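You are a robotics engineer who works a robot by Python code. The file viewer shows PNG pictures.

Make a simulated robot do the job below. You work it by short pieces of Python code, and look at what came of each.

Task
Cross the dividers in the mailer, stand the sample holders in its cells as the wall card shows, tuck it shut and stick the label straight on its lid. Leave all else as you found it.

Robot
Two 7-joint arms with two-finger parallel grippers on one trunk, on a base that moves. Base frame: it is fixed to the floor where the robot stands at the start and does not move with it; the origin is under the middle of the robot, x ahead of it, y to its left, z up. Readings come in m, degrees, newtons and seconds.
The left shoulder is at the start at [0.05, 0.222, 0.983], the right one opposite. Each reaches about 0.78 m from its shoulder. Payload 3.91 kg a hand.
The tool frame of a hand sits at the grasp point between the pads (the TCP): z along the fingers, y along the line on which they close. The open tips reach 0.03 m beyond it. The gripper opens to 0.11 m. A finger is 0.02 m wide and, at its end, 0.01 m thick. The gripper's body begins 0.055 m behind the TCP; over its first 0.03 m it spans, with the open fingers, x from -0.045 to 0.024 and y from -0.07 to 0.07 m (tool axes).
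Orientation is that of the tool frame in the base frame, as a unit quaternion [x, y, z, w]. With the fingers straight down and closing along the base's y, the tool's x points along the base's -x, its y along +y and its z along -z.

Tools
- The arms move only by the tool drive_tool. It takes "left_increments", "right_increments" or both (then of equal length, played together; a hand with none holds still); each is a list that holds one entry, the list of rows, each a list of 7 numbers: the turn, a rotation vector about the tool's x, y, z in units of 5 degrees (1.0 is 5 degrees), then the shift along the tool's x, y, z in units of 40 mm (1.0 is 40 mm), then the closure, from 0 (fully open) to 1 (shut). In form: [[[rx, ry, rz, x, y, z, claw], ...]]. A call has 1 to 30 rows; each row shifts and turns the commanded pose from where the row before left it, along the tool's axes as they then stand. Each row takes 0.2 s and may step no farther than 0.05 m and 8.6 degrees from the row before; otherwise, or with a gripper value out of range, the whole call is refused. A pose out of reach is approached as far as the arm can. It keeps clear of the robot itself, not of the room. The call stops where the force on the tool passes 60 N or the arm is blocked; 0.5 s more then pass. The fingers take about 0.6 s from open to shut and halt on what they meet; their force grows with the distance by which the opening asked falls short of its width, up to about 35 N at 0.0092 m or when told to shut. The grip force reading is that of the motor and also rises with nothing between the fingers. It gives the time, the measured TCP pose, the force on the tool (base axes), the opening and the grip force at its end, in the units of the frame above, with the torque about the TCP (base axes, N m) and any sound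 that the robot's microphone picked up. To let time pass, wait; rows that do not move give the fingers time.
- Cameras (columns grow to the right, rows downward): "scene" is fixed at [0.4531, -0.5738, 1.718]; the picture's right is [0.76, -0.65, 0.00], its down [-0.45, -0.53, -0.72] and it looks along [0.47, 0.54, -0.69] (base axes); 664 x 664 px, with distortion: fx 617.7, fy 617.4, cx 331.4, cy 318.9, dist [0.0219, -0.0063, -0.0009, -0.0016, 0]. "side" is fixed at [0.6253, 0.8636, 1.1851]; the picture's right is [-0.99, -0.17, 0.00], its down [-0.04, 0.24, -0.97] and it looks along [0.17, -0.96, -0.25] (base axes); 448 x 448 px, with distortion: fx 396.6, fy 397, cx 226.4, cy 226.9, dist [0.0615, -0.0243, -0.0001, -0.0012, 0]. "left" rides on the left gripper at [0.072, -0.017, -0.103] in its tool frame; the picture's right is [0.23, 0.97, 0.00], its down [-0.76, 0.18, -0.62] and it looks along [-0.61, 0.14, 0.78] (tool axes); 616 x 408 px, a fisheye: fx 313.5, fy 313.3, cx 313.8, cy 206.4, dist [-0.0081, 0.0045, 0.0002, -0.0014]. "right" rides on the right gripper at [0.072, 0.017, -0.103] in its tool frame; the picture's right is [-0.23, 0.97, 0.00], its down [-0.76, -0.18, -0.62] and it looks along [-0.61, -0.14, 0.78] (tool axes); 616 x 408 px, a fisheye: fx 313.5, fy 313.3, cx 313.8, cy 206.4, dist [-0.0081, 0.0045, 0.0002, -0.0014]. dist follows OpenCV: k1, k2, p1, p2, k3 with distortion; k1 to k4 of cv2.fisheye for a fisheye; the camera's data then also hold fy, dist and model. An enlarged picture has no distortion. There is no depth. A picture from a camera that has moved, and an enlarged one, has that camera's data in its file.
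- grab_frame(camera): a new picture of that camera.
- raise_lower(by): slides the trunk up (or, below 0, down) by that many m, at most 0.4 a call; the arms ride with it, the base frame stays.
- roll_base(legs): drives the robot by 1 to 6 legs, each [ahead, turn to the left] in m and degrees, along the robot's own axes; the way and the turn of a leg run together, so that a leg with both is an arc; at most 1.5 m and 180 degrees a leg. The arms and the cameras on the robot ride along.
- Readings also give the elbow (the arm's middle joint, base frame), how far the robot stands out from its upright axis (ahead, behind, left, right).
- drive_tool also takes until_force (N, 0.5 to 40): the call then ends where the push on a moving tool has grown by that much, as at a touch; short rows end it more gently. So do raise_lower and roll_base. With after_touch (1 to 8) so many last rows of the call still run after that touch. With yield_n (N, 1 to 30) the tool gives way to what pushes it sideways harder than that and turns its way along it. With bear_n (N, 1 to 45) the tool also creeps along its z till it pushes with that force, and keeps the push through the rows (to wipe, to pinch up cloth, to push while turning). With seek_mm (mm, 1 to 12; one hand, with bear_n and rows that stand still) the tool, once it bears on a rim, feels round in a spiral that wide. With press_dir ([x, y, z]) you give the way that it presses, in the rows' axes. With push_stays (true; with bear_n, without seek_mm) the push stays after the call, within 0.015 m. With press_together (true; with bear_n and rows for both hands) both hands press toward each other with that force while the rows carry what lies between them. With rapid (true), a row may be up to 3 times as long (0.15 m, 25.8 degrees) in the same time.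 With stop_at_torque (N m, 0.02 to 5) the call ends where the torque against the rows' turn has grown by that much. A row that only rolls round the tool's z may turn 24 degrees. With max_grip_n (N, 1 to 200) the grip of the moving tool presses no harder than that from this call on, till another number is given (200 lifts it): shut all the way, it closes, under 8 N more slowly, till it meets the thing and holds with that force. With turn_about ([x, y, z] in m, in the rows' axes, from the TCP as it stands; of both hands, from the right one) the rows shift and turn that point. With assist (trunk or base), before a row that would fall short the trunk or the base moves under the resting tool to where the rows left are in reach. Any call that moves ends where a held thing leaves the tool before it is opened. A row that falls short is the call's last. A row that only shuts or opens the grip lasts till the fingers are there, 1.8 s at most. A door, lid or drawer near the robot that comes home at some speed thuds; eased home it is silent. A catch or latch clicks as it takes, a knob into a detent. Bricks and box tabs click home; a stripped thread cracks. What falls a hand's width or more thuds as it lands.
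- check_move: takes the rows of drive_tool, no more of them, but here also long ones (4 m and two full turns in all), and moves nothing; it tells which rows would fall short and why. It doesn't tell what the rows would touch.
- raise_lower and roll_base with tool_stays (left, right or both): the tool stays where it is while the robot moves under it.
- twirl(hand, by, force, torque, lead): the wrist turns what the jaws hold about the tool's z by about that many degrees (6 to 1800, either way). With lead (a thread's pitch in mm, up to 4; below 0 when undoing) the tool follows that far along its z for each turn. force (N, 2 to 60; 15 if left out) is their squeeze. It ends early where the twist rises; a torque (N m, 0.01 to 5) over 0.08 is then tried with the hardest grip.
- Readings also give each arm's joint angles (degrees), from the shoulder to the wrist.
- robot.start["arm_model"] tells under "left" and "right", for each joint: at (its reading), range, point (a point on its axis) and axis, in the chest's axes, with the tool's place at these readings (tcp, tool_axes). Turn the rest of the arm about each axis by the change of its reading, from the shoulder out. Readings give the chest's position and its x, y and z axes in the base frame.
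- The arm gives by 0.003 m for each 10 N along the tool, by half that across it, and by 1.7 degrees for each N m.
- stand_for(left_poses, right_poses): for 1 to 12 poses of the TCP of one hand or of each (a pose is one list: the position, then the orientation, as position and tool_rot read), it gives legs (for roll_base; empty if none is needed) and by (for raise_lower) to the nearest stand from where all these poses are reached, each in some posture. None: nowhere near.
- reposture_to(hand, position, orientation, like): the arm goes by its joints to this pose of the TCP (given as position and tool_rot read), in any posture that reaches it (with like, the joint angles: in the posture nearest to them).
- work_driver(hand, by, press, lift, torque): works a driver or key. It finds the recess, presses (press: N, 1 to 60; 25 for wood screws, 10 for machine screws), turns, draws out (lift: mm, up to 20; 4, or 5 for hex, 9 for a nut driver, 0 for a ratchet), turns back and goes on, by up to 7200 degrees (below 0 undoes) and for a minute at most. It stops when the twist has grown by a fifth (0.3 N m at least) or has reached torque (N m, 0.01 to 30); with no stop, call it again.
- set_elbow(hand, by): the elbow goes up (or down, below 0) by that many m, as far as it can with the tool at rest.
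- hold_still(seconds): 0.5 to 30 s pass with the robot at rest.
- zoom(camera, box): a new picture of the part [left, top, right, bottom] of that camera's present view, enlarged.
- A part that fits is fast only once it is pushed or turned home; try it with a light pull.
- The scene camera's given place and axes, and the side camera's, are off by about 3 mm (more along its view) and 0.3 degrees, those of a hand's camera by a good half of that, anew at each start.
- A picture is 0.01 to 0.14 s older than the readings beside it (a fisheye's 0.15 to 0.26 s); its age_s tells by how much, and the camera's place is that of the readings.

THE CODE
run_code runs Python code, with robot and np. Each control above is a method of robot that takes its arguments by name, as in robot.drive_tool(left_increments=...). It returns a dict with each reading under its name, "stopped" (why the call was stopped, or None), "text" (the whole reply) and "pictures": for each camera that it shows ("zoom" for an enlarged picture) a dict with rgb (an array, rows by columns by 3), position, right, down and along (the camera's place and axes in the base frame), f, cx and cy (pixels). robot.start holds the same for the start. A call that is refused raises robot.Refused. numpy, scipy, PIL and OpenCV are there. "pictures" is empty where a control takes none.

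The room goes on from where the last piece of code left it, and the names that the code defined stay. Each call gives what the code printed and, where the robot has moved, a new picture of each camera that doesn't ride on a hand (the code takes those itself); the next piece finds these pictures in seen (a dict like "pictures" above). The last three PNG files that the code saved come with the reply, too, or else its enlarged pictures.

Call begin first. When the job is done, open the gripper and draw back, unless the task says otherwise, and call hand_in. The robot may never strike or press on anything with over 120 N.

Request:
begin()

```text
The code runs in /workdir/runs/start0.
t: 0.0
left_position: [0.4545, 0.238, 0.9215]
left_tool_rot: [0.0, 1.0, 0.0, 0.0]
left_wrist_force: [0.1, 0.1, 0.8]
left_torque: [-0.03, 0.03, 0.02]
left_grip_width: 0.1102
left_finger_force: 0.0
left_joint angles: [89.1, 45.9, -64.1, 95.2, 91.7, -115.2, 49.5]
left_elbow: [0.2703, 0.4225, 0.9851]
right_position: [0.3888, -0.1085, 0.8996]
right_tool_rot: [0.001, 1.0, 0.0, 0.001]
right_wrist_force: [0.4, -0.3, -0.9]
right_torque: [-0.01, -0.01, -0.01]
right_grip_width: 0.1097
right_finger_force: 0.1
right_joint angles: [92.1, 33.4, -71.6, 108.9, -81.7, 107.9, -102.9]
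right_elbow: [0.308, -0.3692, 0.9992]
trunk travel left (down, up): [-0.225, 0.257]
robot x, y, heading: [-0.0, -0.0013, 0.0]
stands out: [0.502, 0.293, 0.496, 0.435]
chest position: [0.0004, 0.0004, 0.9819]
chest axes: [[1.0, 0.0, 0.0], [0.0, 1.0, 0.0], [0.0, 0.0, 1.0]]
at 0 s; pictures: scene, side
```

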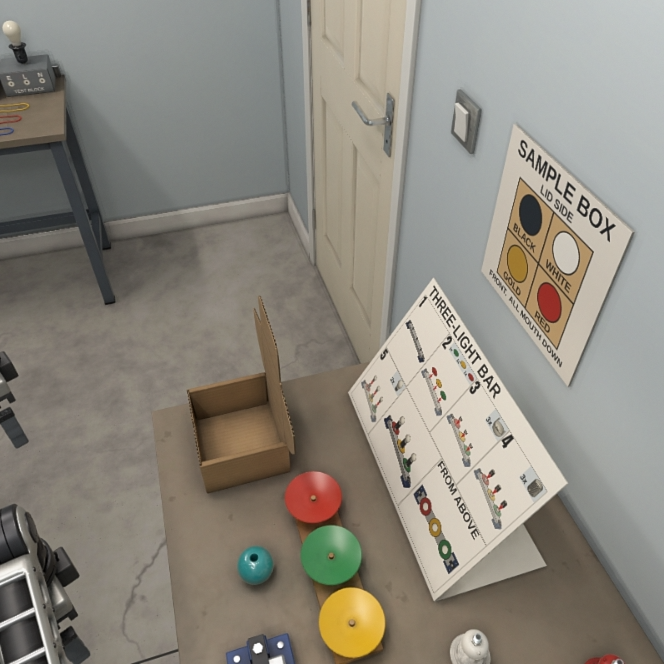

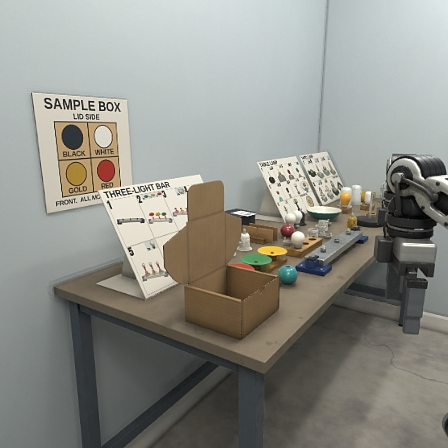

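```python
import numpy as np, cv2
from PIL import Image
print(robot.start.keys())
print(robot.start['arm_model'])
def save(p,name):
    Image.fromarray(np.asarray(p['rgb']).astype(np.uint8)).save(name)
r=robot.zoom(camera='side',box=[150,160,400,350]); save(r['pictures']['zoom'],'a.png'); print({k:v for k,v in r['pictures']['zoom'].items() if k!='rgb'}, r['pictures']['zoom']['rgb'].shape)
r=robot.grab_frame(camera='left'); save(r['pictures']['left'],'b.png');print({k:v for k,v in r['pictures']['left'].items() if k!='rgb'})
r=robot.grab_frame(camera='right'); save(r['pictures']['right'],'c.png')
print(r['text'])
```

```text
dict_keys(['stopped', 'text', 't', 'left_position', 'left_tool_rot', 'left_wrist_force', 'left_torque', 'left_grip_width', 'left_finger_force', 'left_joint angles', 'left_elbow', 'right_position', 'right_tool_rot', 'right_wrist_force', 'right_torque', 'right_grip_width', 'right_finger_force', 'right_joint angles', 'right_elbow', 'trunk travel left (down, up)', 'robot x, y, heading', 'stands out', 'chest position', 'chest axes', 'pictures', 'arm_model'])
{'left': {'at': [89.07, 45.94, -64.12, 95.2, 91.72, -115.17, 49.49], 'range': [[-66.0, 170.0], [-23.0, 147.0], [-147.0, 147.0], [2.0, 144.0], [-164.0, 164.0], [-115.0, 115.0], [-172.0, 172.0]], 'point': [[0.05, 0.1578, 0.0], [0.05, 0.2222, 0.0], [0.1121, 0.2864, -0.001], [0.27, 0.4236, 0.0051], [0.3392, 0.3733, 0.0449], [0.4543, 0.2386, 0.1282], [0.4543, 0.2386, 0.0732]], 'axis': [[0.0, -1.0, 0.0], [0.0163, 0.0, 0.9999], [-0.6953, -0.7186, 0.0113], [0.299, -0.3036, -0.9047], [-0.5879, 0.6882, -0.4252], [-0.7603, -0.6496, 0.0], [0.0, -0.0001, 1.0]], 'slides': [False, False, False, False, False, False, False], 'tcp': [0.4543, 0.2386, -0.0618], 'tool_axes': [[-1.0, 0.0001, 0.0], [0.0001, 1.0, 0.0001], [0.0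, 0.0001, -1.0]]}, 'right': {'at': [92.06, 33.38, -71.55, 108.9, -81.74, 107.9, -102.89], 'range': [[-66.0, 170.0], [-23.0, 147.0], [-147.0, 147.0], [2.0, 144.0], [-164.0, 164.0], [-115.0, 115.0], [-172.0, 172.0]], 'point': [[0.05, -0.1578, 0.0], [0.05, -0.2222, 0.0], [0.1245, -0.2714, 0.0027], [0.3085, -0.3701, 0.0156], [0.3472, -0.2899, 0.0467], [0.3888, -0.1083, 0.1069], [0.3888, -0.1083, 0.0519]], 'axis': [[0.0, -1.0, 0.0], [0.036, 0.0, -0.9994], [0.8345, -0.5502, 0.03], [-0.2081, -0.2643, 0.9417], [0.2124, 0.9276, 0.3072], [-0.9748, 0.2232, -0.0002], [0.0002, -0.0002, -1.0]], 'slides': [False, False, False, False, False, False, False], 'tcp': [0.3888, -0.1083, -0.0831], 'tool_axes': [[-1.0, 0.0002, -0.0002], [0.0002, 1.0, -0.0002], [0.0002, -0.0002, -1.0]]}}
{'position': array([0.6253, 0.8636, 1.1851]), 'right': array([-0.9853, -0.1706,  0.    ]), 'down': array([-0.0419,  0.2418, -0.9694]), 'along': array([ 0.1654, -0.9552, -0.2454]), 'f': 716.0, 'cx': 137.3, 'cy': 173.7, 'age_s': 0.061} (448, 448, 3)
{'position': array([0.3818, 0.2224, 1.0246]), 'right': array([-2.276e-01,  9.738e-01, -3.000e-04]), 'down': array([0.761 , 0.1781, 0.6238]), 'along': array([ 0.6075,  0.1417, -0.7816]), 'f': 313.5, 'cx': 313.8, 'cy': 206.4, 'fy': 313.3, 'dist': array([-0.0081,  0.0045,  0.0002, -0.0014]), 'model': 'fisheye', 'age_s': 0.192}
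taken
at 0 s; pictures: a.png, b.png, c.png
```

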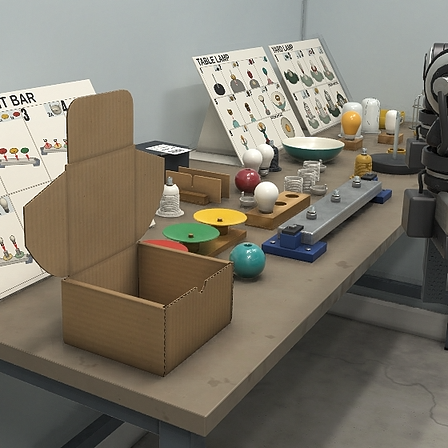

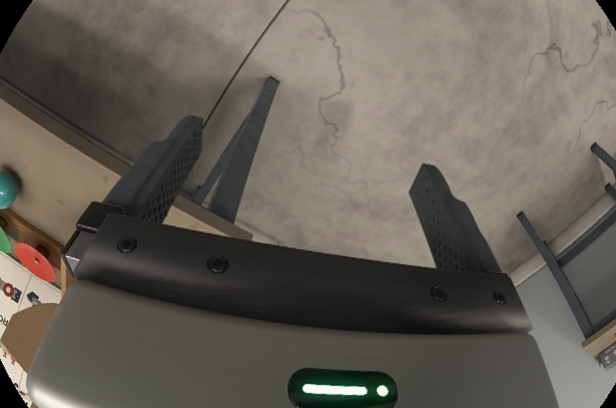

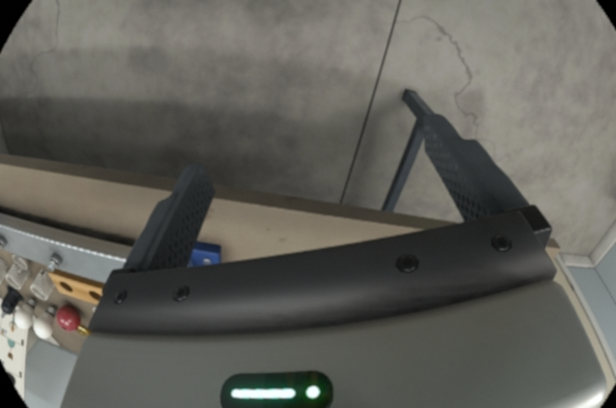

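```python
r=robot.zoom(camera='side',box=[215,195,315,295]); save(r['pictures']['zoom'],'a.png')
r=robot.zoom(camera='side',box=[290,170,390,270]); save(r['pictures']['zoom'],'b.png')
r=robot.zoom(camera='scene',box=[460,110,664,400]); save(r['pictures']['zoom'],'c.png')
```

```text
at 0 s; pictures: a.png, b.png, c.png
```

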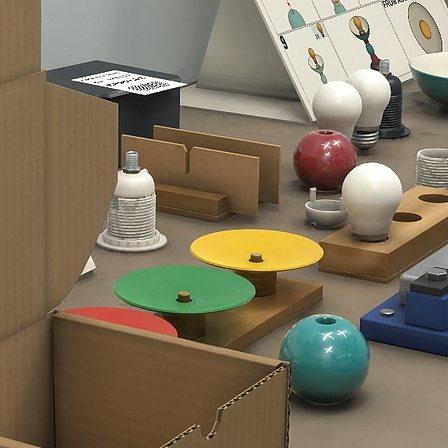

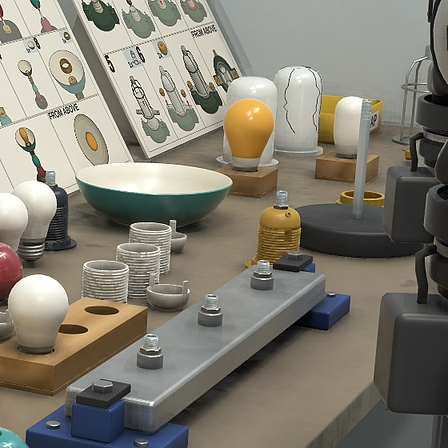

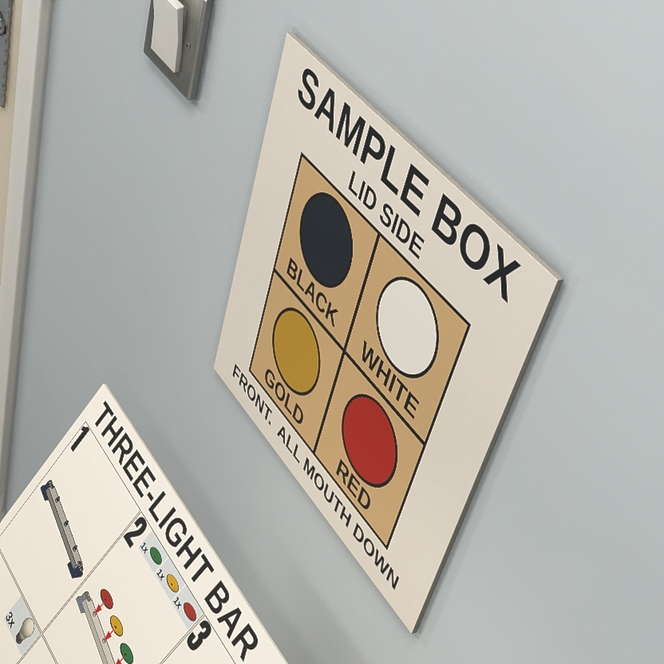

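```python
from scipy.spatial.transform import Rotation as R, Slerp
np.set_printoptions(precision=4,suppress=True,linewidth=150)
def camR(p): return np.stack([p['right'],p['down'],p['along']],1)
def Kof(p): return np.array([[p['f'],0,p['cx']],[0,p.get('fy',p['f']),p['cy']],[0,0,1.]])
def ray(p,uv):
    uv=np.array(uv,float).reshape(-1,1,2)
    if p.get('model')=='fisheye':
        x=(uv[:,0,0]-p['cx'])/p['f']; y=(uv[:,0,1]-p['cy'])/p['fy']
        td=np.hypot(x,y); th=td.copy(); k=p['dist']
        for _ in range(10): th=td/(1+k[0]*th**2+k[1]*th**4+k[2]*th**6+k[3]*th**8)
        s=np.sin(th)/np.maximum(td,1e-9)
        d=np.stack([x*s,y*s,np.cos(th)],1)
    else:
        dist=p.get('dist',None)
        n=cv2.undistortPoints(uv,Kof(p),None if dist is None else np.array(dist,float))[:,0]
        d=np.c_[n,np.ones(len(n))]
    d=d@camR(p).T
    d/=np.linalg.norm(d,axis=1,keepdims=True)
    return d[0] if len(d)==1 else d
def proj(p,X):
    X=np.array(X,float).reshape(-1,3); c=(X-p['position'])@camR(p)
    if p.get('model')=='fisheye':
        rr=np.hypot(c[:,0],c[:,1]); th=np.arctan2(rr,c[:,2]); k=p['dist']
        td=th*(1+k[0]*th**2+k[1]*th**4+k[2]*th**6+k[3]*th**8)
        o=np.stack([p['f']*td*c[:,0]/np.maximum(rr,1e-9)+p['cx'],p['fy']*td*c[:,1]/np.maximum(rr,1e-9)+p['cy']],1)
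    else:
        dist=p.get('dist',None)
        o=cv2.projectPoints(c,np.zeros(3),np.zeros(3),Kof(p),None if dist is None else np.array(dist,float))[0][:,0]
    return o[0] if len(o)==1 else o
def onz(p,uv,z):
    d=ray(p,uv); o=np.array(p['position'])
    if d.ndim==1: return o+d*(z-o[2])/d[2]
    return o+d*((z-o[2])/d[:,2])[:,None]
def tri(*obs):
    A=np.zeros((3,3));b=np.zeros(3)
    for p,uv in obs:
        d=ray(p,uv);M=np.eye(3)-np.outer(d,d);A+=M;b+=M@p['position']
    X=np.linalg.solve(A,b)
    return X,[round(float(np.linalg.norm(np.cross(X-p['position'],ray(p,uv)))),4) for p,uv in obs]
S0=robot.start['pictures']; print({k:v for k,v in S0['scene'].items() if k!='rgb'})
print(tri((S0['scene'],(153,411)),(S0['side'],(265,365))))
print(tri((S0['scene'],(255,565)),(S0['side'],(288,275))))
print(tri((S0['scene'],(188,392)),(S0['side'],(242,302))))
print(tri((S0['scene'],(200,463)),(S0['side'],(279,277))))
print(tri((S0['scene'],(476,634)),(S0['side'],(244,230))))
zs=robot.zoom(camera='scene',box=[140,280,360,500])['pictures']['zoom']; save(zs,'a.png')
zd=robot.zoom(camera='side',box=[140,170,320,350])['pictures']['zoom']; save(zd,'b.png')
```

```text
{'position': array([ 0.4531, -0.5738,  1.718 ]), 'right': array([ 0.7564, -0.6542,  0.    ]), 'down': array([-0.4544, -0.5254, -0.7194]), 'along': array([ 0.4706,  0.5441, -0.6946]), 'f': 617.7, 'cx': 331.4, 'cy': 318.9, 'fy': 617.4, 'dist': array([ 0.0219, -0.0063, -0.0009, -0.0016,  0.    ]), 'model': 'radial', 'age_s': 0.099}
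(array([0.6705, 0.2089, 0.7584]), [0.0043, 0.0043])
(array([ 0.6366, -0.1797,  0.7885]), [0.0031, 0.0031])
(array([0.7216, 0.135 , 0.8451]), [0.002, 0.002])
(array([ 0.6559, -0.0083,  0.8476]), [0.0034, 0.0034])
(array([ 0.7966, -0.4705,  0.835 ]), [0.003, 0.003])
at 0 s; pictures: a.png, b.png
```

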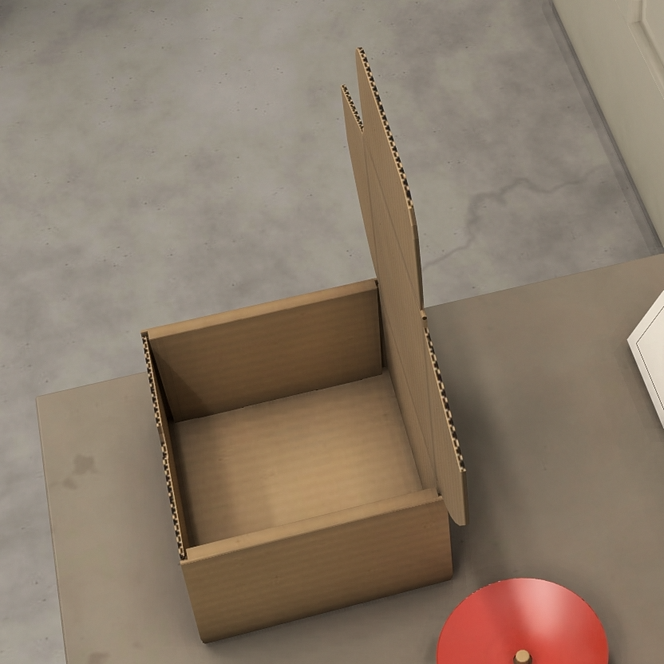

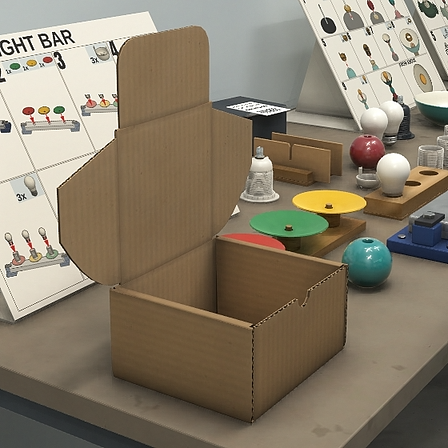

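```python
import time
ST=dict(robot.start)
GR={'left':0.0,'right':0.0}
def upd(r,show=False):
    for k,v in r.items():
        if k not in('pictures','text'): ST[k]=v
    if r.get('stopped'): print('STOPPED:',r['stopped'])
    if show: print(r['text'])
    return r
def pose(h): return np.array(ST[h+'_position'],float), R.from_quat(ST[h+'_tool_rot'])
def claw(w): return float(np.clip(1-w/0.11,0,1))
def mkrows(p0,R0,wps,g0,step=0.03,astep=6.0,nmin=1):
    rows=[];p=np.array(p0,float);Rc=R0;g=g0
    for wp in wps:
        p1=np.array(wp[0],float) if wp[0] is not None else p.copy(); R1=wp[1] if len(wp)>1 and wp[1] is not None else Rc
        g1=wp[2] if len(wp)>2 and wp[2] is not None else g
        rv=(Rc.inv()*R1).as_rotvec()
        n=int(max(nmin,np.ceil(np.linalg.norm(p1-p)/step-1e-9),np.ceil(np.degrees(np.linalg.norm(rv))/astep-1e-9)))
        dp=(p1-p)/n
        for i in range(n):
            s=Rc.inv().apply(dp)
            rows.append([*(np.degrees(rv/n)/5),*(s/0.04),g1])
            Rc=Rc*R.from_rotvec(rv/n)
        p=p1;g=g1
    return [[float(x) for x in r] for r in rows]
def brief(h):
    p,Rr=pose(h)
    print(h,'p',p,'z',Rr.apply([0,0,1]).round(3),'y',Rr.apply([0,1,0]).round(3),'F',ST[h+'_wrist_force'],'w',ST[h+'_grip_width'],'gf',ST[h+'_finger_force'],'J',ST[h+'_joint angles'])
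def extra(r):
    t=r['text'].split('\n')
    keys=tuple(k+':' for k in r.keys())
    e=[l for l in t if not l.startswith(keys)]
    return ' | '.join(e)
def path(h,wps,step=0.03,astep=6.0,quiet=False,**kw):
    p0,R0=pose(h)
    rows=mkrows(p0,R0,wps,GR[h],step,astep)
    r=None
    for i in range(0,len(rows),30):
        r=upd(robot.drive_tool(**{h+'_increments':[rows[i:i+30]]},**kw))
        GR[h]=rows[i:i+30][-1][6]
        e=extra(r)
        if e and not quiet: print('  >',e)
        if r.get('stopped'): break
    if not quiet: brief(h)
    return r
def move(h,p=None,Rr=None,g=None,**kw): return path(h,[(p,Rr,g)],**kw)
def chk(h,wps):
    p0,R0=pose(h)
    rows=mkrows(p0,R0,wps,GR[h],0.05,8.5)
    if len(rows)>30: rows=mkrows(p0,R0,wps,GR[h],0.2,30)
    r=robot.check_move(**{h+'_increments':[rows]}); print(r['text']); return r
def grip(h,w,n=1,**kw):
    GR[h]=claw(w)
    r=upd(robot.drive_tool(**{h+'_increments':[[[0,0,0,0,0,0,GR[h]]]*n]},**kw)); 
    e=extra(r)
    if e: print('  >',e)
    brief(h); return r
def cam(h,name=None,scale=1):
    p=robot.grab_frame(camera=h)['pictures'][h]
    if name:
        im=Image.fromarray(np.asarray(p['rgb']).astype(np.uint8))
        if scale!=1: im=im.resize((int(im.width*scale),int(im.height*scale)),Image.LANCZOS)
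        im.save(name)
    return p
def zoom(c,box,name=None):
    p=robot.zoom(camera=c,box=[int(b) for b in box])['pictures']['zoom']
    if name: save(p,name)
    return p
def frame(z,y):
    z=np.array(z,float);z/=np.linalg.norm(z);y=np.array(y,float);y-=z*(y@z);y/=np.linalg.norm(y)
    return R.from_matrix(np.stack([np.cross(y,z),y,z],1))
def down(yaw,pitch=0,roll=0):
    # yaw: heading of -x tool (camera looks that way); pitch>0: fingers tilt forward (toward heading)
    return R.from_euler('z',yaw,degrees=True)*R.from_euler('y',-pitch,degrees=True)*R.from_euler('x',roll,degrees=True)*R.from_quat([0,1,0,0])
print(onz(S0['scene'],[(153,411),(165,530),(178,660),(360,363)],0.76))
print(onz(S0['side'],[(265,365),(330,297),(385,243),(54,286)],0.76))
r=upd(robot.raise_lower(by=0.2),True)
```

```text
[[ 0.6745  0.208   0.76  ]
 [ 0.5684 -0.0228  0.76  ]
 [ 0.4839 -0.2075  0.76  ]
 [ 1.0607  0.0378  0.76  ]]
[[ 0.666   0.2129  0.76  ]
 [ 0.5249 -0.1151  0.76  ]
 [ 0.2856 -0.6508  0.76  ]
 [ 1.263  -0.064   0.76  ]]
t: 3.0
left_position: [0.4541, 0.2387, 1.1215]
left_tool_rot: [0.0, 1.0, 0.0, 0.0]
left_wrist_force: [1.0, -0.6, 0.2]
left_torque: [0.02, -0.01, 0.03]
left_grip_width: 0.1102
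left_finger_force: 0.1
left_joint angles: [89.3, 46.0, -64.5, 95.1, 91.9, -115.0, 49.4]
left_elbow: [0.2705, 0.4234, 1.1903]
right_position: [0.3885, -0.109, 1.0976]
right_tool_rot: [0.001, 1.0, 0.0, 0.001]
right_wrist_force: [0.2, -0.3, 0.6]
right_torque: [-0.01, 0.01, 0.02]
right_grip_width: 0.1097
right_finger_force: 0.1
right_joint angles: [92.3, 33.4, -71.8, 108.9, -81.6, 107.7, -102.9]
right_elbow: [0.3082, -0.3714, 1.1989]
trunk travel left (down, up): [-0.425, 0.057]
robot x, y, heading: [-0.0, -0.0013, 0.0]
stands out: [0.503, 0.293, 0.496, 0.435]
chest position: [-0.0, -0.0001, 1.182]
chest axes: [[1.0, 0.0, -0.0001], [0.0, 1.0, 0.0], [0.0001, 0.0, 1.0]]
at 3 s; pictures: scene, side
```

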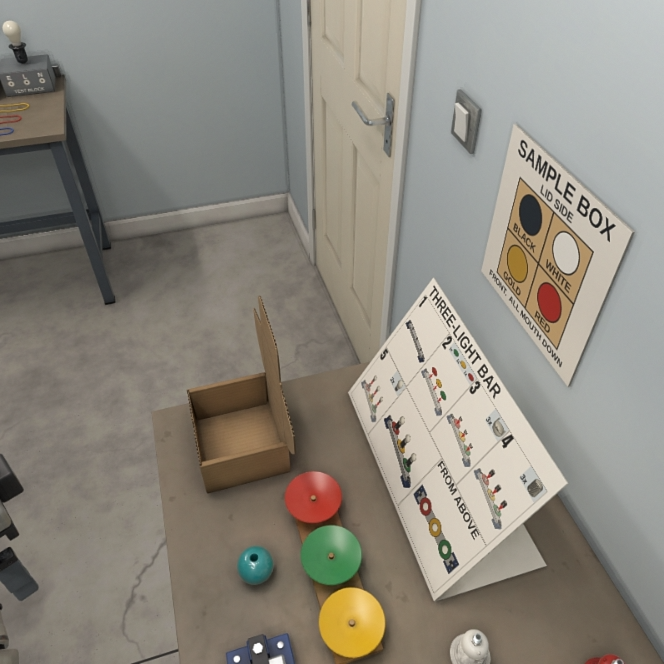

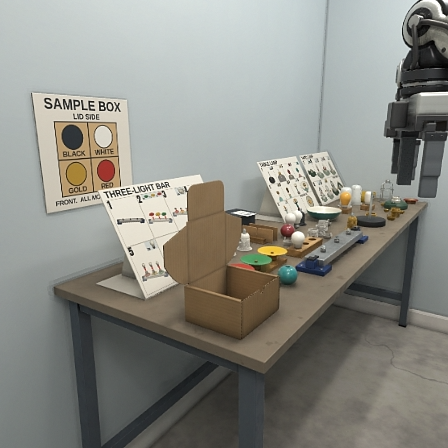

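```python
TH=-24.2
RT=R.from_euler('z',TH,degrees=True)
def W(u,v=None,z=None):
    return RT.apply(np.array(u,float) if v is None else np.array([u,v,z],float))
def T(p): return RT.inv().apply(np.array(p,float))
def D(yaw=0,pitch=0,roll=0): return down(TH+yaw,pitch,roll)
def brief(h):
    p,Rr=pose(h)
    print(h,'T',T(p),'z',T(Rr.apply([0,0,1])).round(3),'y',T(Rr.apply([0,1,0])).round(3),'F',T(ST[h+'_wrist_force']).round(1),'w',ST[h+'_grip_width'],'gf',ST[h+'_finger_force'],'J',ST[h+'_joint angles'])
def base():
    x,y,hd=ST['robot x, y, heading']; print('base T',T([x,y,0])[:2],'hd',round(hd-TH,2),'chest z',ST['chest position'][2],'out',ST['stands out'],'t',ST['t'])
r=upd(robot.roll_base(legs=[[0,TH]])); base(); brief('left');brief('right')
move('right',W(0.55,-0.2,1.15),D(0,0))
P1=cam('right','a.png',1.6)
```

```text
base T [-0.0032 -0.0014] hd -0.3 chest z 1.182 out [0.502, 0.293, 0.496, 0.435] t 5.0
left T [0.4548 0.2376 1.1214] z [ 0.    -0.002 -1.   ] y [ 0.003  1.    -0.002] F [-0.1  0.1  0.1] w 0.1102 gf 0.0 J [89.4, 46.0, -64.4, 95.2, 92.0, -115.1, 49.5]
right T [ 0.3885 -0.1095  1.0987] z [ 0.  0. -1.] y [0.003 1.    0.   ] F [-0.   0.3 -0.5] w 0.1097 gf 0.0 J [92.3, 33.4, -71.8, 108.8, -81.6, 107.8, -103.0]
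right T [ 0.5487 -0.2003  1.1489] z [-0.002  0.002 -1.   ] y [0.001 1.    0.002] F [-0.1 -0.3  0.3] w 0.1097 gf 0.0 J [106.3, 27.3, -87.8, 61.0, -81.6, 105.5, -144.9]
at 7 s; pictures: scene, side, a.png
```

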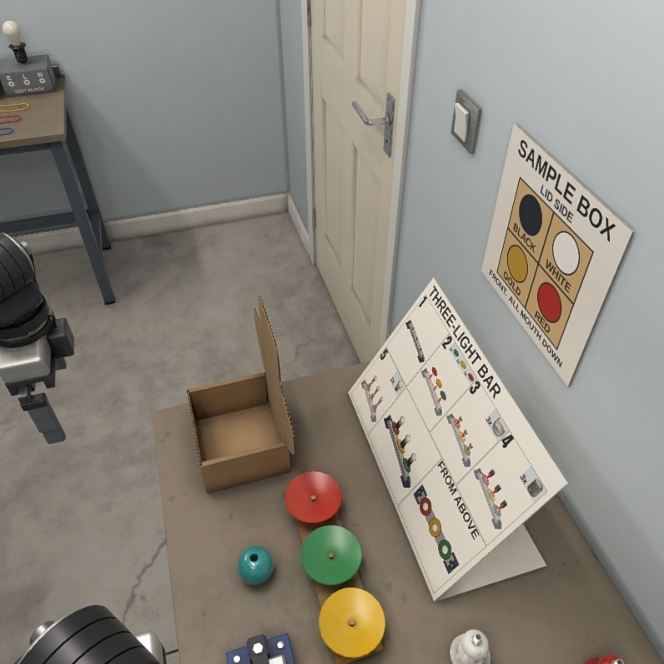

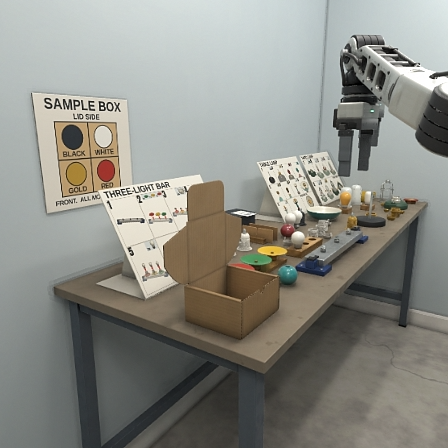

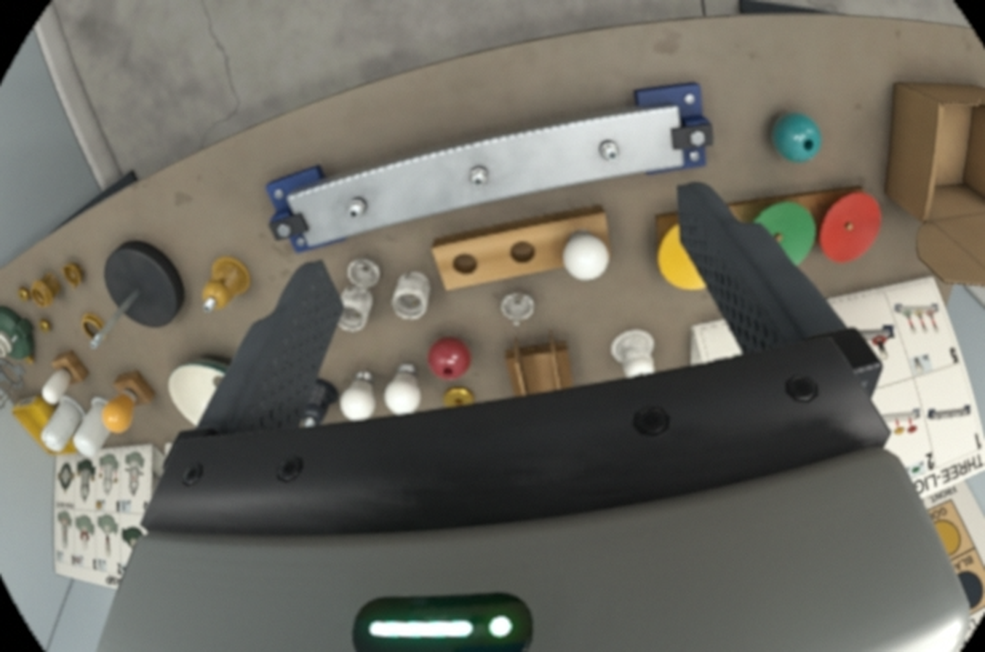

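```python
def ortho(p,u0,u1,v0,v1,z,res=0.001,name=None,grid=0.05):
    # picture: up = +u, left = +v
    us=np.arange(u1,u0,-res); vs=np.arange(v1,v0,-res)
    U,V=np.meshgrid(us,vs,indexing='ij')
    X=W(np.stack([U.ravel(),V.ravel(),np.full(U.size,z)],1))
    uv=proj(p,X).reshape(*U.shape,2).astype(np.float32)
    im=cv2.remap(np.ascontiguousarray(p['rgb']).astype(np.uint8),uv[...,0],uv[...,1],cv2.INTER_CUBIC)
    if grid:
        ov=im.copy()
        for u in np.arange(np.ceil(u0/grid)*grid,u1,grid):
            y=int(round((u1-u)/res)); cv2.line(ov,(0,y),(im.shape[1],y),(0,255,255),1)
        for v in np.arange(np.ceil(v0/grid)*grid,v1,grid):
            x=int(round((v1-v)/res)); cv2.line(ov,(x,0),(x,im.shape[0]),(0,255,255),1)
        im=cv2.addWeighted(im,0.75,ov,0.25,0)
        for u in np.arange(np.ceil(u0/grid)*grid,u1,grid):
            y=int(round((u1-u)/res)); cv2.putText(im,'%.2f'%u,(0,y-2),0,0.4,(255,255,0),1)
        for v in np.arange(np.ceil(v0/grid)*grid,v1,grid):
            x=int(round((v1-v)/res)); cv2.putText(im,'%.2f'%v,(x+1,12),0,0.4,(255,255,0),1)
    if name: Image.fromarray(im).save(name)
    return im
move('right',W(0.66,-0.25,1.15),D(0,20))
P2=cam('right','a.png',1.6)
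ortho(P2,0.55,1.2,-0.8,0.1,0.76,0.001,'b.png')
```

```text
right T [ 0.661  -0.2499  1.1508] z [ 0.346 -0.006 -0.938] y [ 0.     1.    -0.007] F [0.1 0.  0.1] w 0.1097 gf 0.0 J [104.5, 21.3, -88.6, 38.3, -93.1, 85.6, -163.2]
at 8 s; pictures: scene, side, a.png, b.png
```

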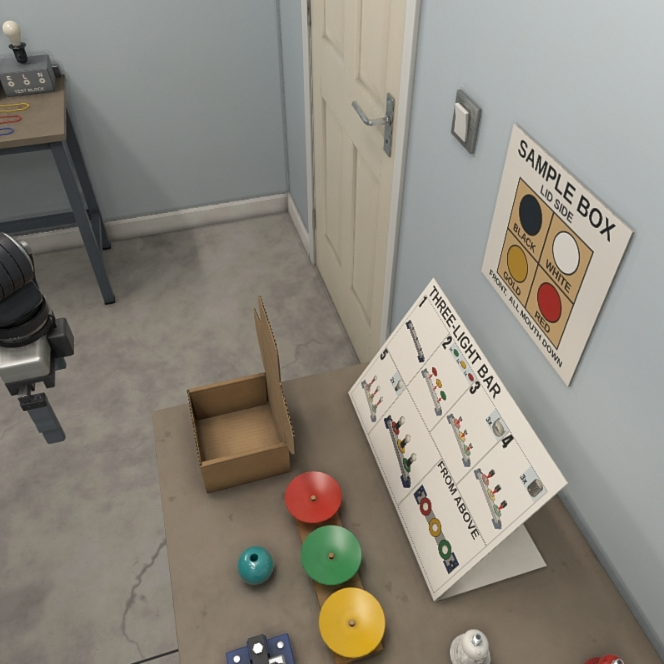

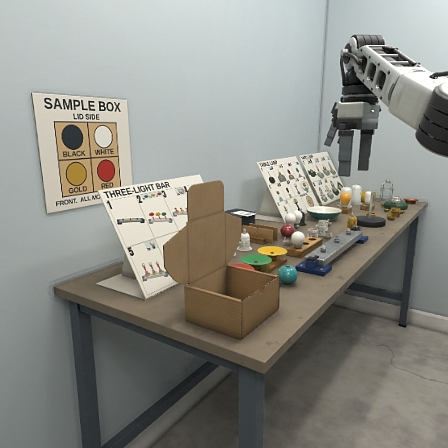

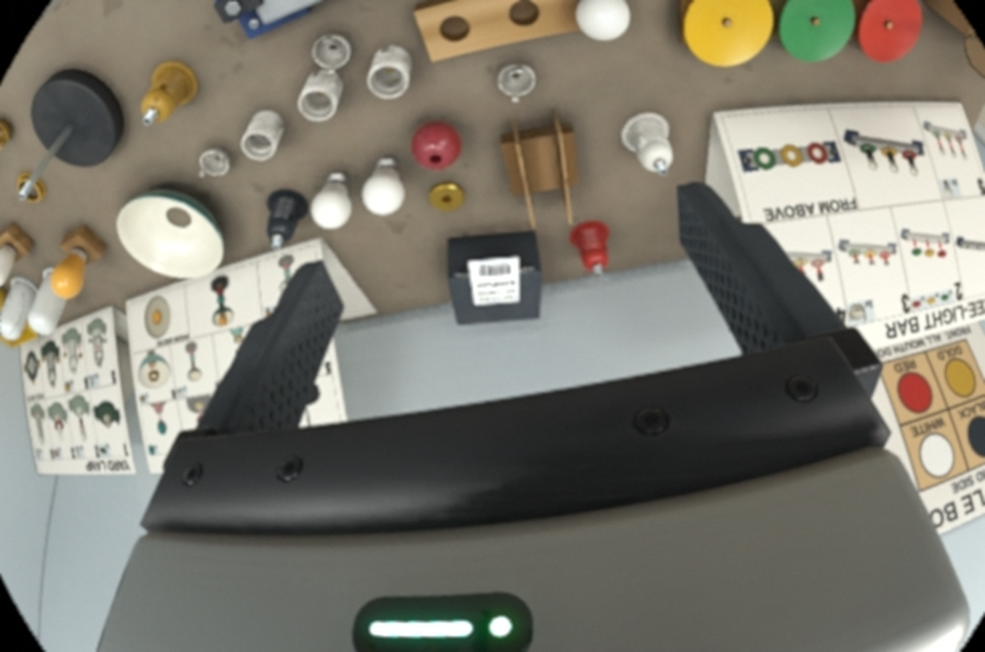

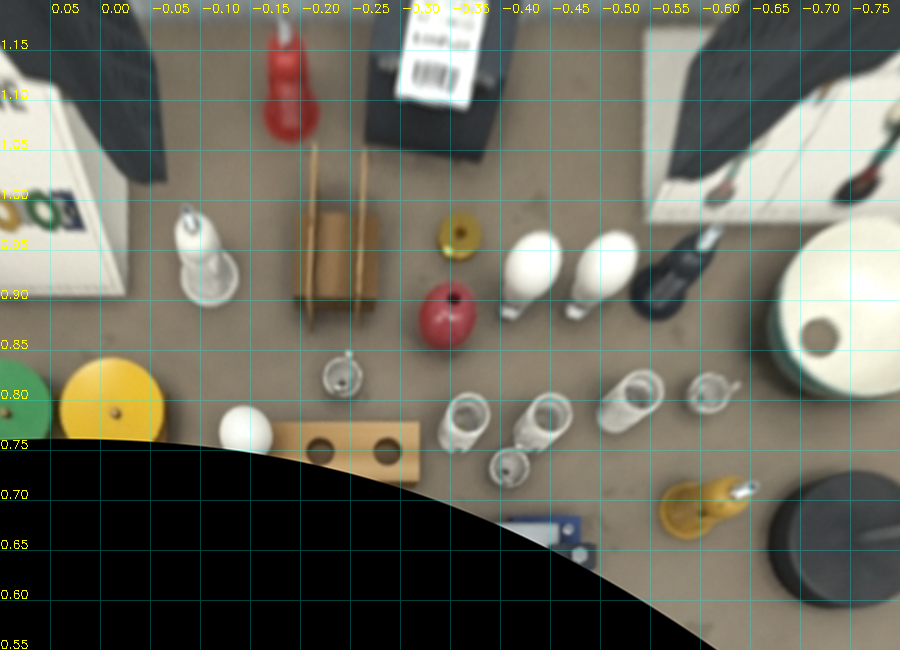

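```python
z1=zoom('right',[270,50,440,210],'a.png'); print(z1['rgb'].shape)
z2=zoom('side',[222,200,292,262],'b.png')
z3=zoom('side',[224,202,262,240],'c.png')
```

```text
(616, 616, 3)
at 8 s; pictures: a.png, b.png, c.png
```

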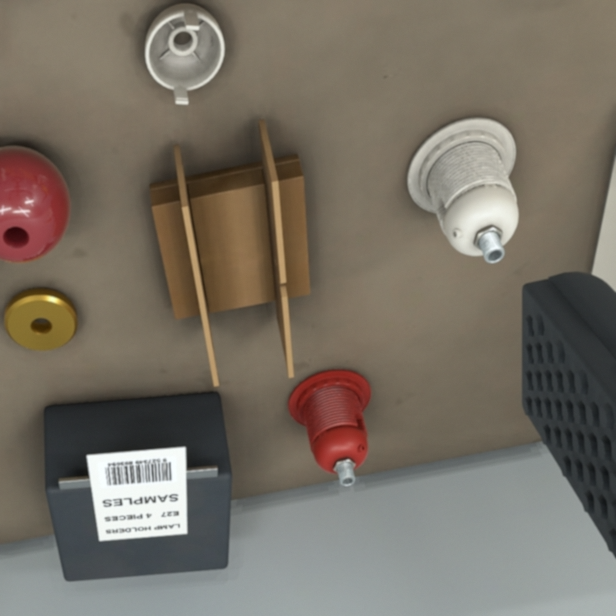

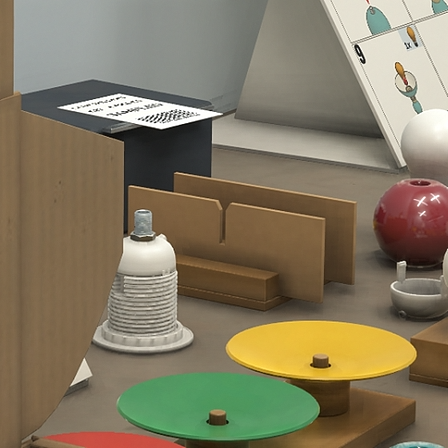

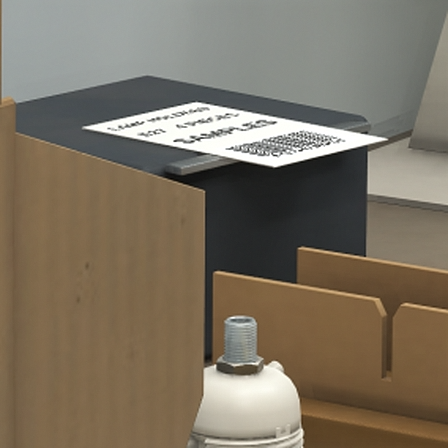

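```python
def tT(name,*obs):
    X,e=tri(*obs); print(name,T(X),e); return T(X)
tT('A front top',(z1,(275,182)),(z2,(325,219)))
tT('A rear top',(z1,(291,377)),(z2,(128,186)))
tT('A front bot',(z1,(263,122)),(z2,(322,301)))
tT('B front top',(z1,(186,207)),(z2,(356,202)))
tT('B rear top',(z1,(216,386)),(z2,(174,173)))
tT('B front bot',(z1,(177,146)),(z2,(354,284)))
tT('lab FL',(z1,(186,447)),(z3,(275,167)))
tT('lab FR',(z1,(86,454)),(z3,(384,140)))
tT('lab RL',(z1,(187,534)),(z3,(83,128)))
tT('lab RR',(z1,(99,541)),(z3,(191,102)))
tT('white top',(z1,(494,254)),(z2,(143,212)))
tT('box FL top',(zs,(144,333)),(zd,(252,327)))
tT('box FR top',(zs,(182,562)),(zd,(347,264)))
tT('box FR bot',(zs,(202,643)),(zd,(345,344)))
tT('box RL top',(zs,(377,281)),(zd,(112,288)))
tT('box RR top',(zs,(440,492)),(zd,(219,236)))
tT('tuck top L',(zs,(360,48)),(zd,(128,31)))
tT('ear L tip top',(zs,(343,87)),(zd,(57,187)))
tT('ear R tip top',(zs,(465,470)),(zd,(252,118)))
tT('lid top R',(zs,(421,312)),(zd,(210,102)))
```

```text
A front top [ 0.8605 -0.2107  0.819 ] [0.0013, 0.0013]
A rear top [ 0.995  -0.2158  0.8183] [0.0007, 0.0007]
A front bot [ 0.8611 -0.2102  0.7705] [0.0017, 0.0017]
B front top [ 0.8626 -0.2538  0.8194] [0.0011, 0.0011]
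B rear top [ 0.9893 -0.2596  0.8184] [0.0009, 0.0009]
B front bot [ 0.8631 -0.2543  0.7698] [0.0018, 0.0018]
lab FL [ 1.0132 -0.2841  0.8388] [0.0014, 0.0014]
lab FR [ 1.0041 -0.3435  0.8378] [0.0005, 0.0005]
lab RL [ 1.1019 -0.3004  0.839 ] [0.0017, 0.0017]
lab RR [ 1.0937 -0.3596  0.8383] [0.0009, 0.0009]
white top [ 0.9192 -0.1095  0.8356] [0.0002, 0.0002]
box FL top [0.6031 0.421  0.8475] [0.0019, 0.0019]
box FR top [0.6023 0.2552 0.848 ] [0.0022, 0.0022]
box FR bot [0.6017 0.2545 0.7665] [0.002, 0.002]
box RL top [0.7466 0.4216 0.8476] [0.001, 0.001]
box RR top [0.7453 0.2578 0.8485] [0.003, 0.003]
tuck top L [0.748  0.3882 1.0696] [0.0003, 0.0003]
ear L tip top [0.7479 0.4838 0.9554] [0.0005, 0.0005]
ear R tip top [0.7479 0.1918 0.958 ] [0.0026, 0.0026]
lid top R [0.7465 0.2705 0.9888] [0.0022, 0.0022]
at 8 s; pictures: none, as the robot has not moved
```

```python
move('left',W(0.62,0.34,1.02),D(0,-12))
L1=cam('left','a.png',1.6)
print(proj(L1,W(np.array([[0.603,0.421,0.848],[0.603,0.255,0.848],[0.747,0.421,0.848],[0.747,0.255,0.848]]))))
```

```text
left T [0.594  0.3244 1.036 ] z [-0.171 -0.002 -0.985] y [ 0.002  1.    -0.002] F [ 0.6 -0.4  0.5] w 0.1102 gf 0.1 J [94.2, 14.1, -89.9, 7.8, 88.4, -104.2, -6.5]
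[[395.8439 137.142 ]
 [234.0076 102.7912]
 [356.8754 249.6529]
 [219.5391 226.3352]]
at 10 s; pictures: scene, side, a.png
```

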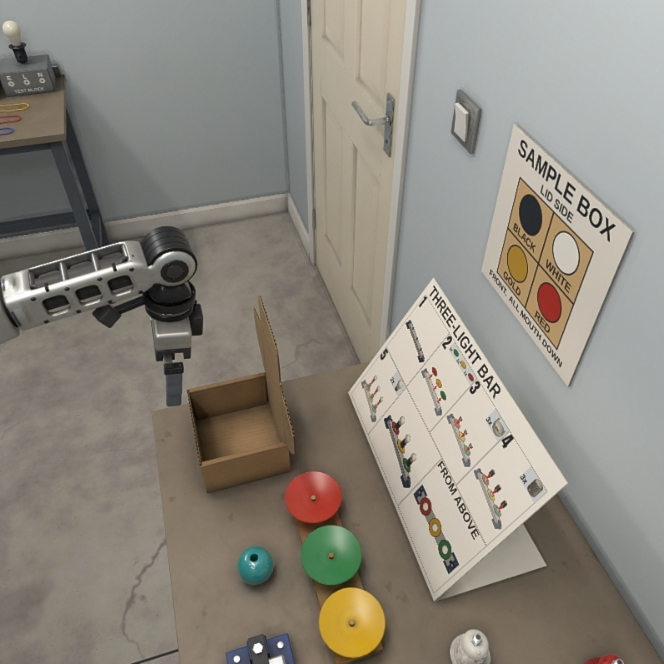

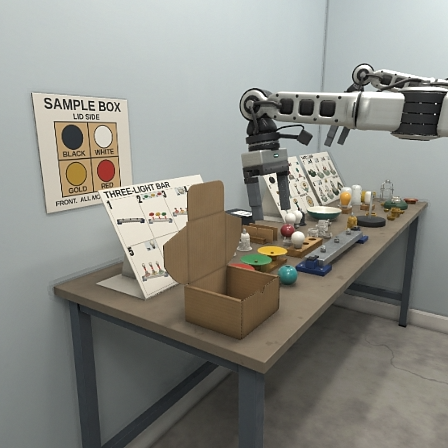

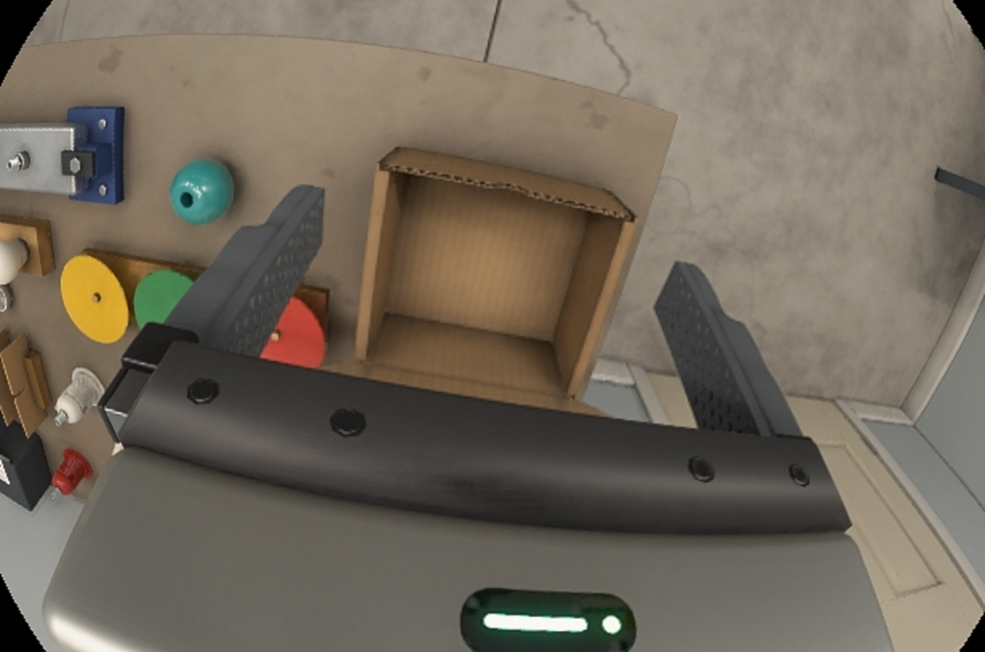

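```python
zb=zoom('left',[210,75,410,275],'a.png')
im=ortho(zb,0.58,0.78,0.24,0.44,0.848,0.00025,'b.png',grid=0.02)
zf=zoom('side',[225,255,295,345],'c.png')
```

```text
at 10 s; pictures: a.png, b.png, c.png
```

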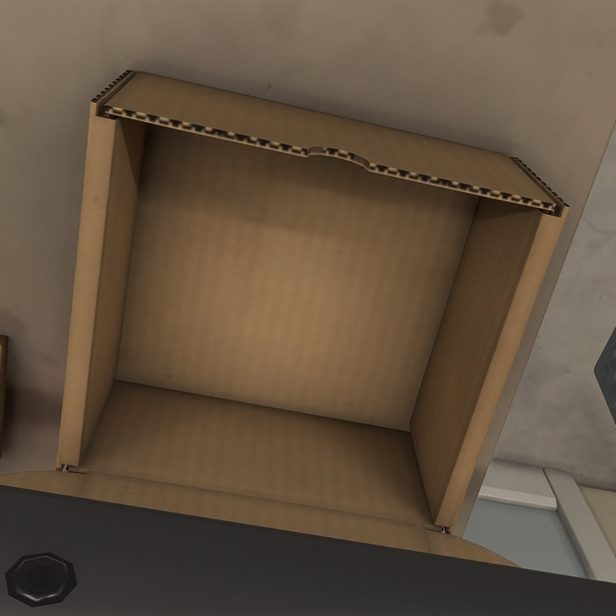

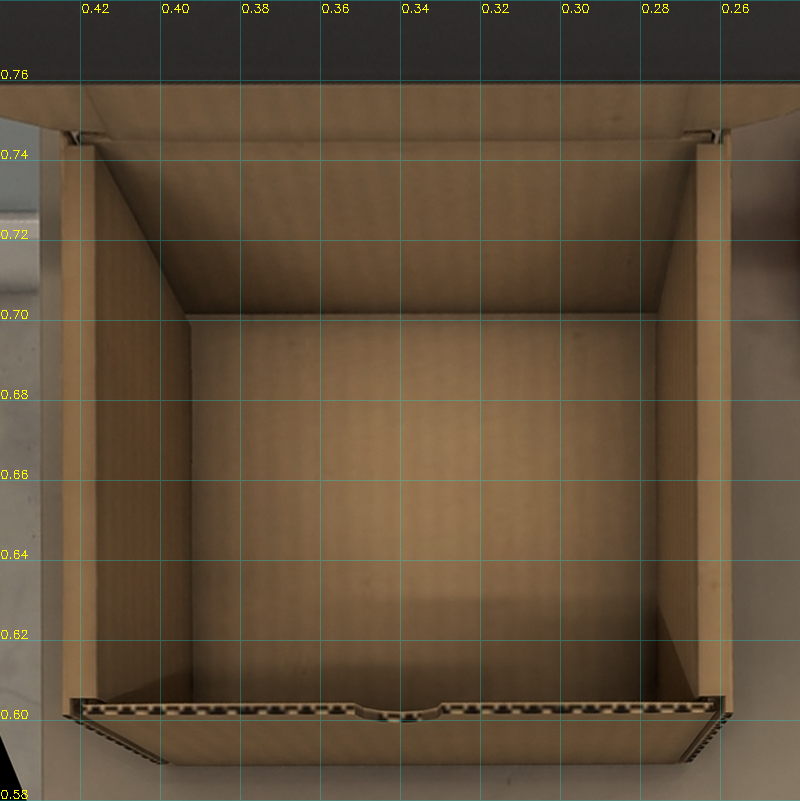

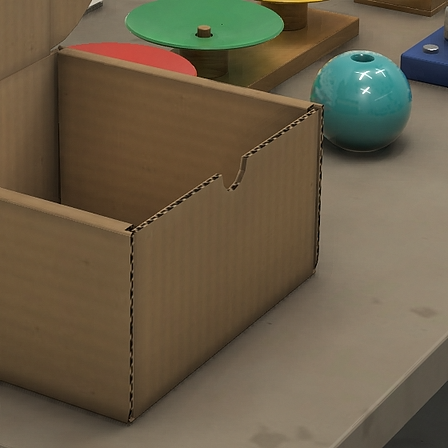

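```python
move('left',W(0.40,0.30,1.05),D(0,0))
base()
move('left',W(0.40,0.30,1.05),D(-90,0))
cam('left','a.png',1.6)
base()
```

```text
left T [0.3995 0.2991 1.0506] z [-0.001  0.006 -1.   ] y [-0.001  1.     0.006] F [0.2 0.1 0. ] w 0.1102 gf 0.0 J [95.8, 66.5, -84.8, 111.5, 95.8, -99.2, 45.8]
base T [-0.0032 -0.0014] hd -0.4 chest z 1.1788 out [0.684, 0.293, 0.551, 0.365] t 12.6
left T [0.4004 0.2989 1.0512] z [-0.003  0.007 -1.   ] y [ 1.    -0.005 -0.003] F [ 0.2 -0.5  0. ] w 0.1102 gf 0.1 J [94.4, 66.6, -83.5, 111.1, 95.5, -99.4, -45.1]
base T [-0.0032 -0.0014] hd -0.4 chest z 1.179 out [0.684, 0.293, 0.552, 0.366] t 16.2
at 16 s; pictures: scene, side, a.png
```

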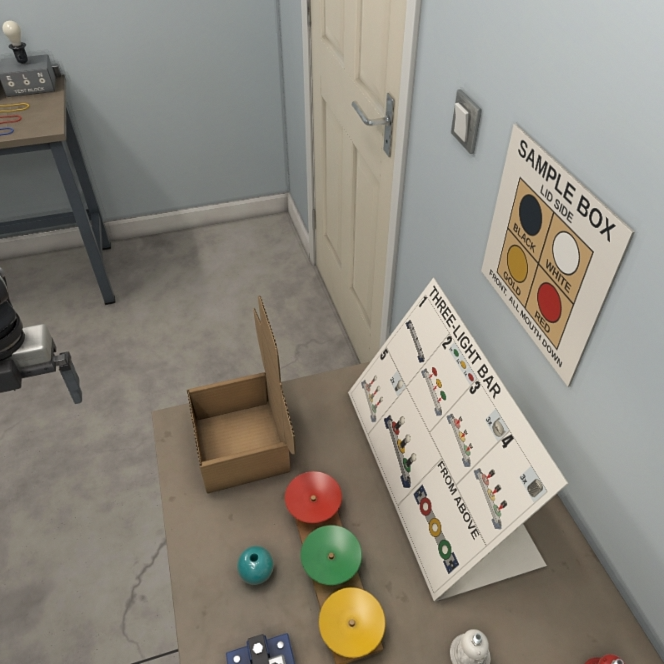

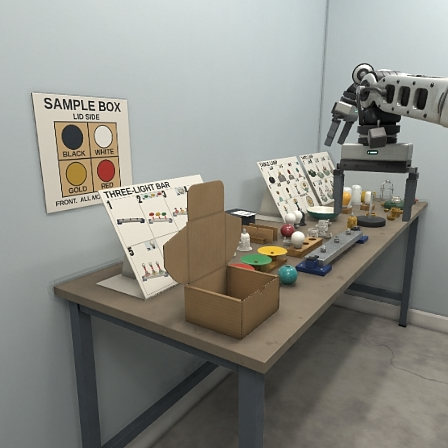

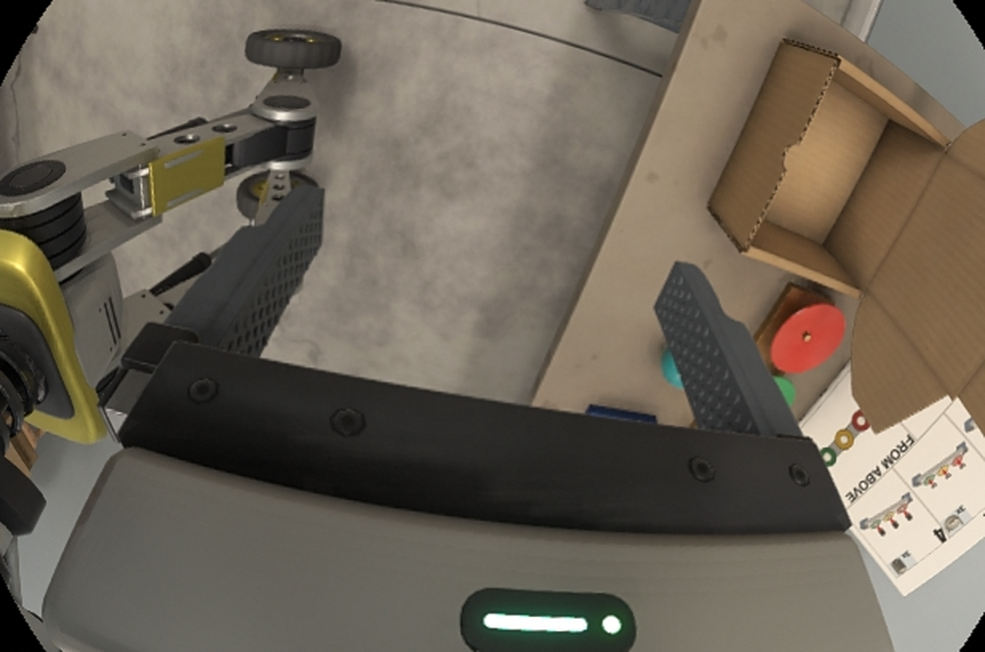

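```python
move('left',W(0.38,0.36,1.0),D(-125,15))
La=cam('left','a.png',1.6)
print({k:v for k,v in La.items() if k!='rgb'})
```

```text
left T [0.3792 0.3622 0.9981] z [-0.15  -0.222 -0.963] y [ 0.822 -0.57   0.004] F [-0.2  0.1 -1.3] w 0.1102 gf 0.0 J [84.4, 76.8, -83.9, 101.6, 104.3, -93.4, -99.4]
{'position': array([0.5699, 0.2392, 1.0788]), 'right': array([ 0.6905, -0.721 , -0.0578]), 'down': array([-0.3952, -0.443 ,  0.8047]), 'along': array([-0.6058, -0.5328, -0.5908]), 'f': 313.5, 'cx': 313.8, 'cy': 206.4, 'fy': 313.3, 'dist': array([-0.0081,  0.0045,  0.0002, -0.0014]), 'model': 'fisheye', 'age_s': 0.205}
at 18 s; pictures: scene, side, a.png
```

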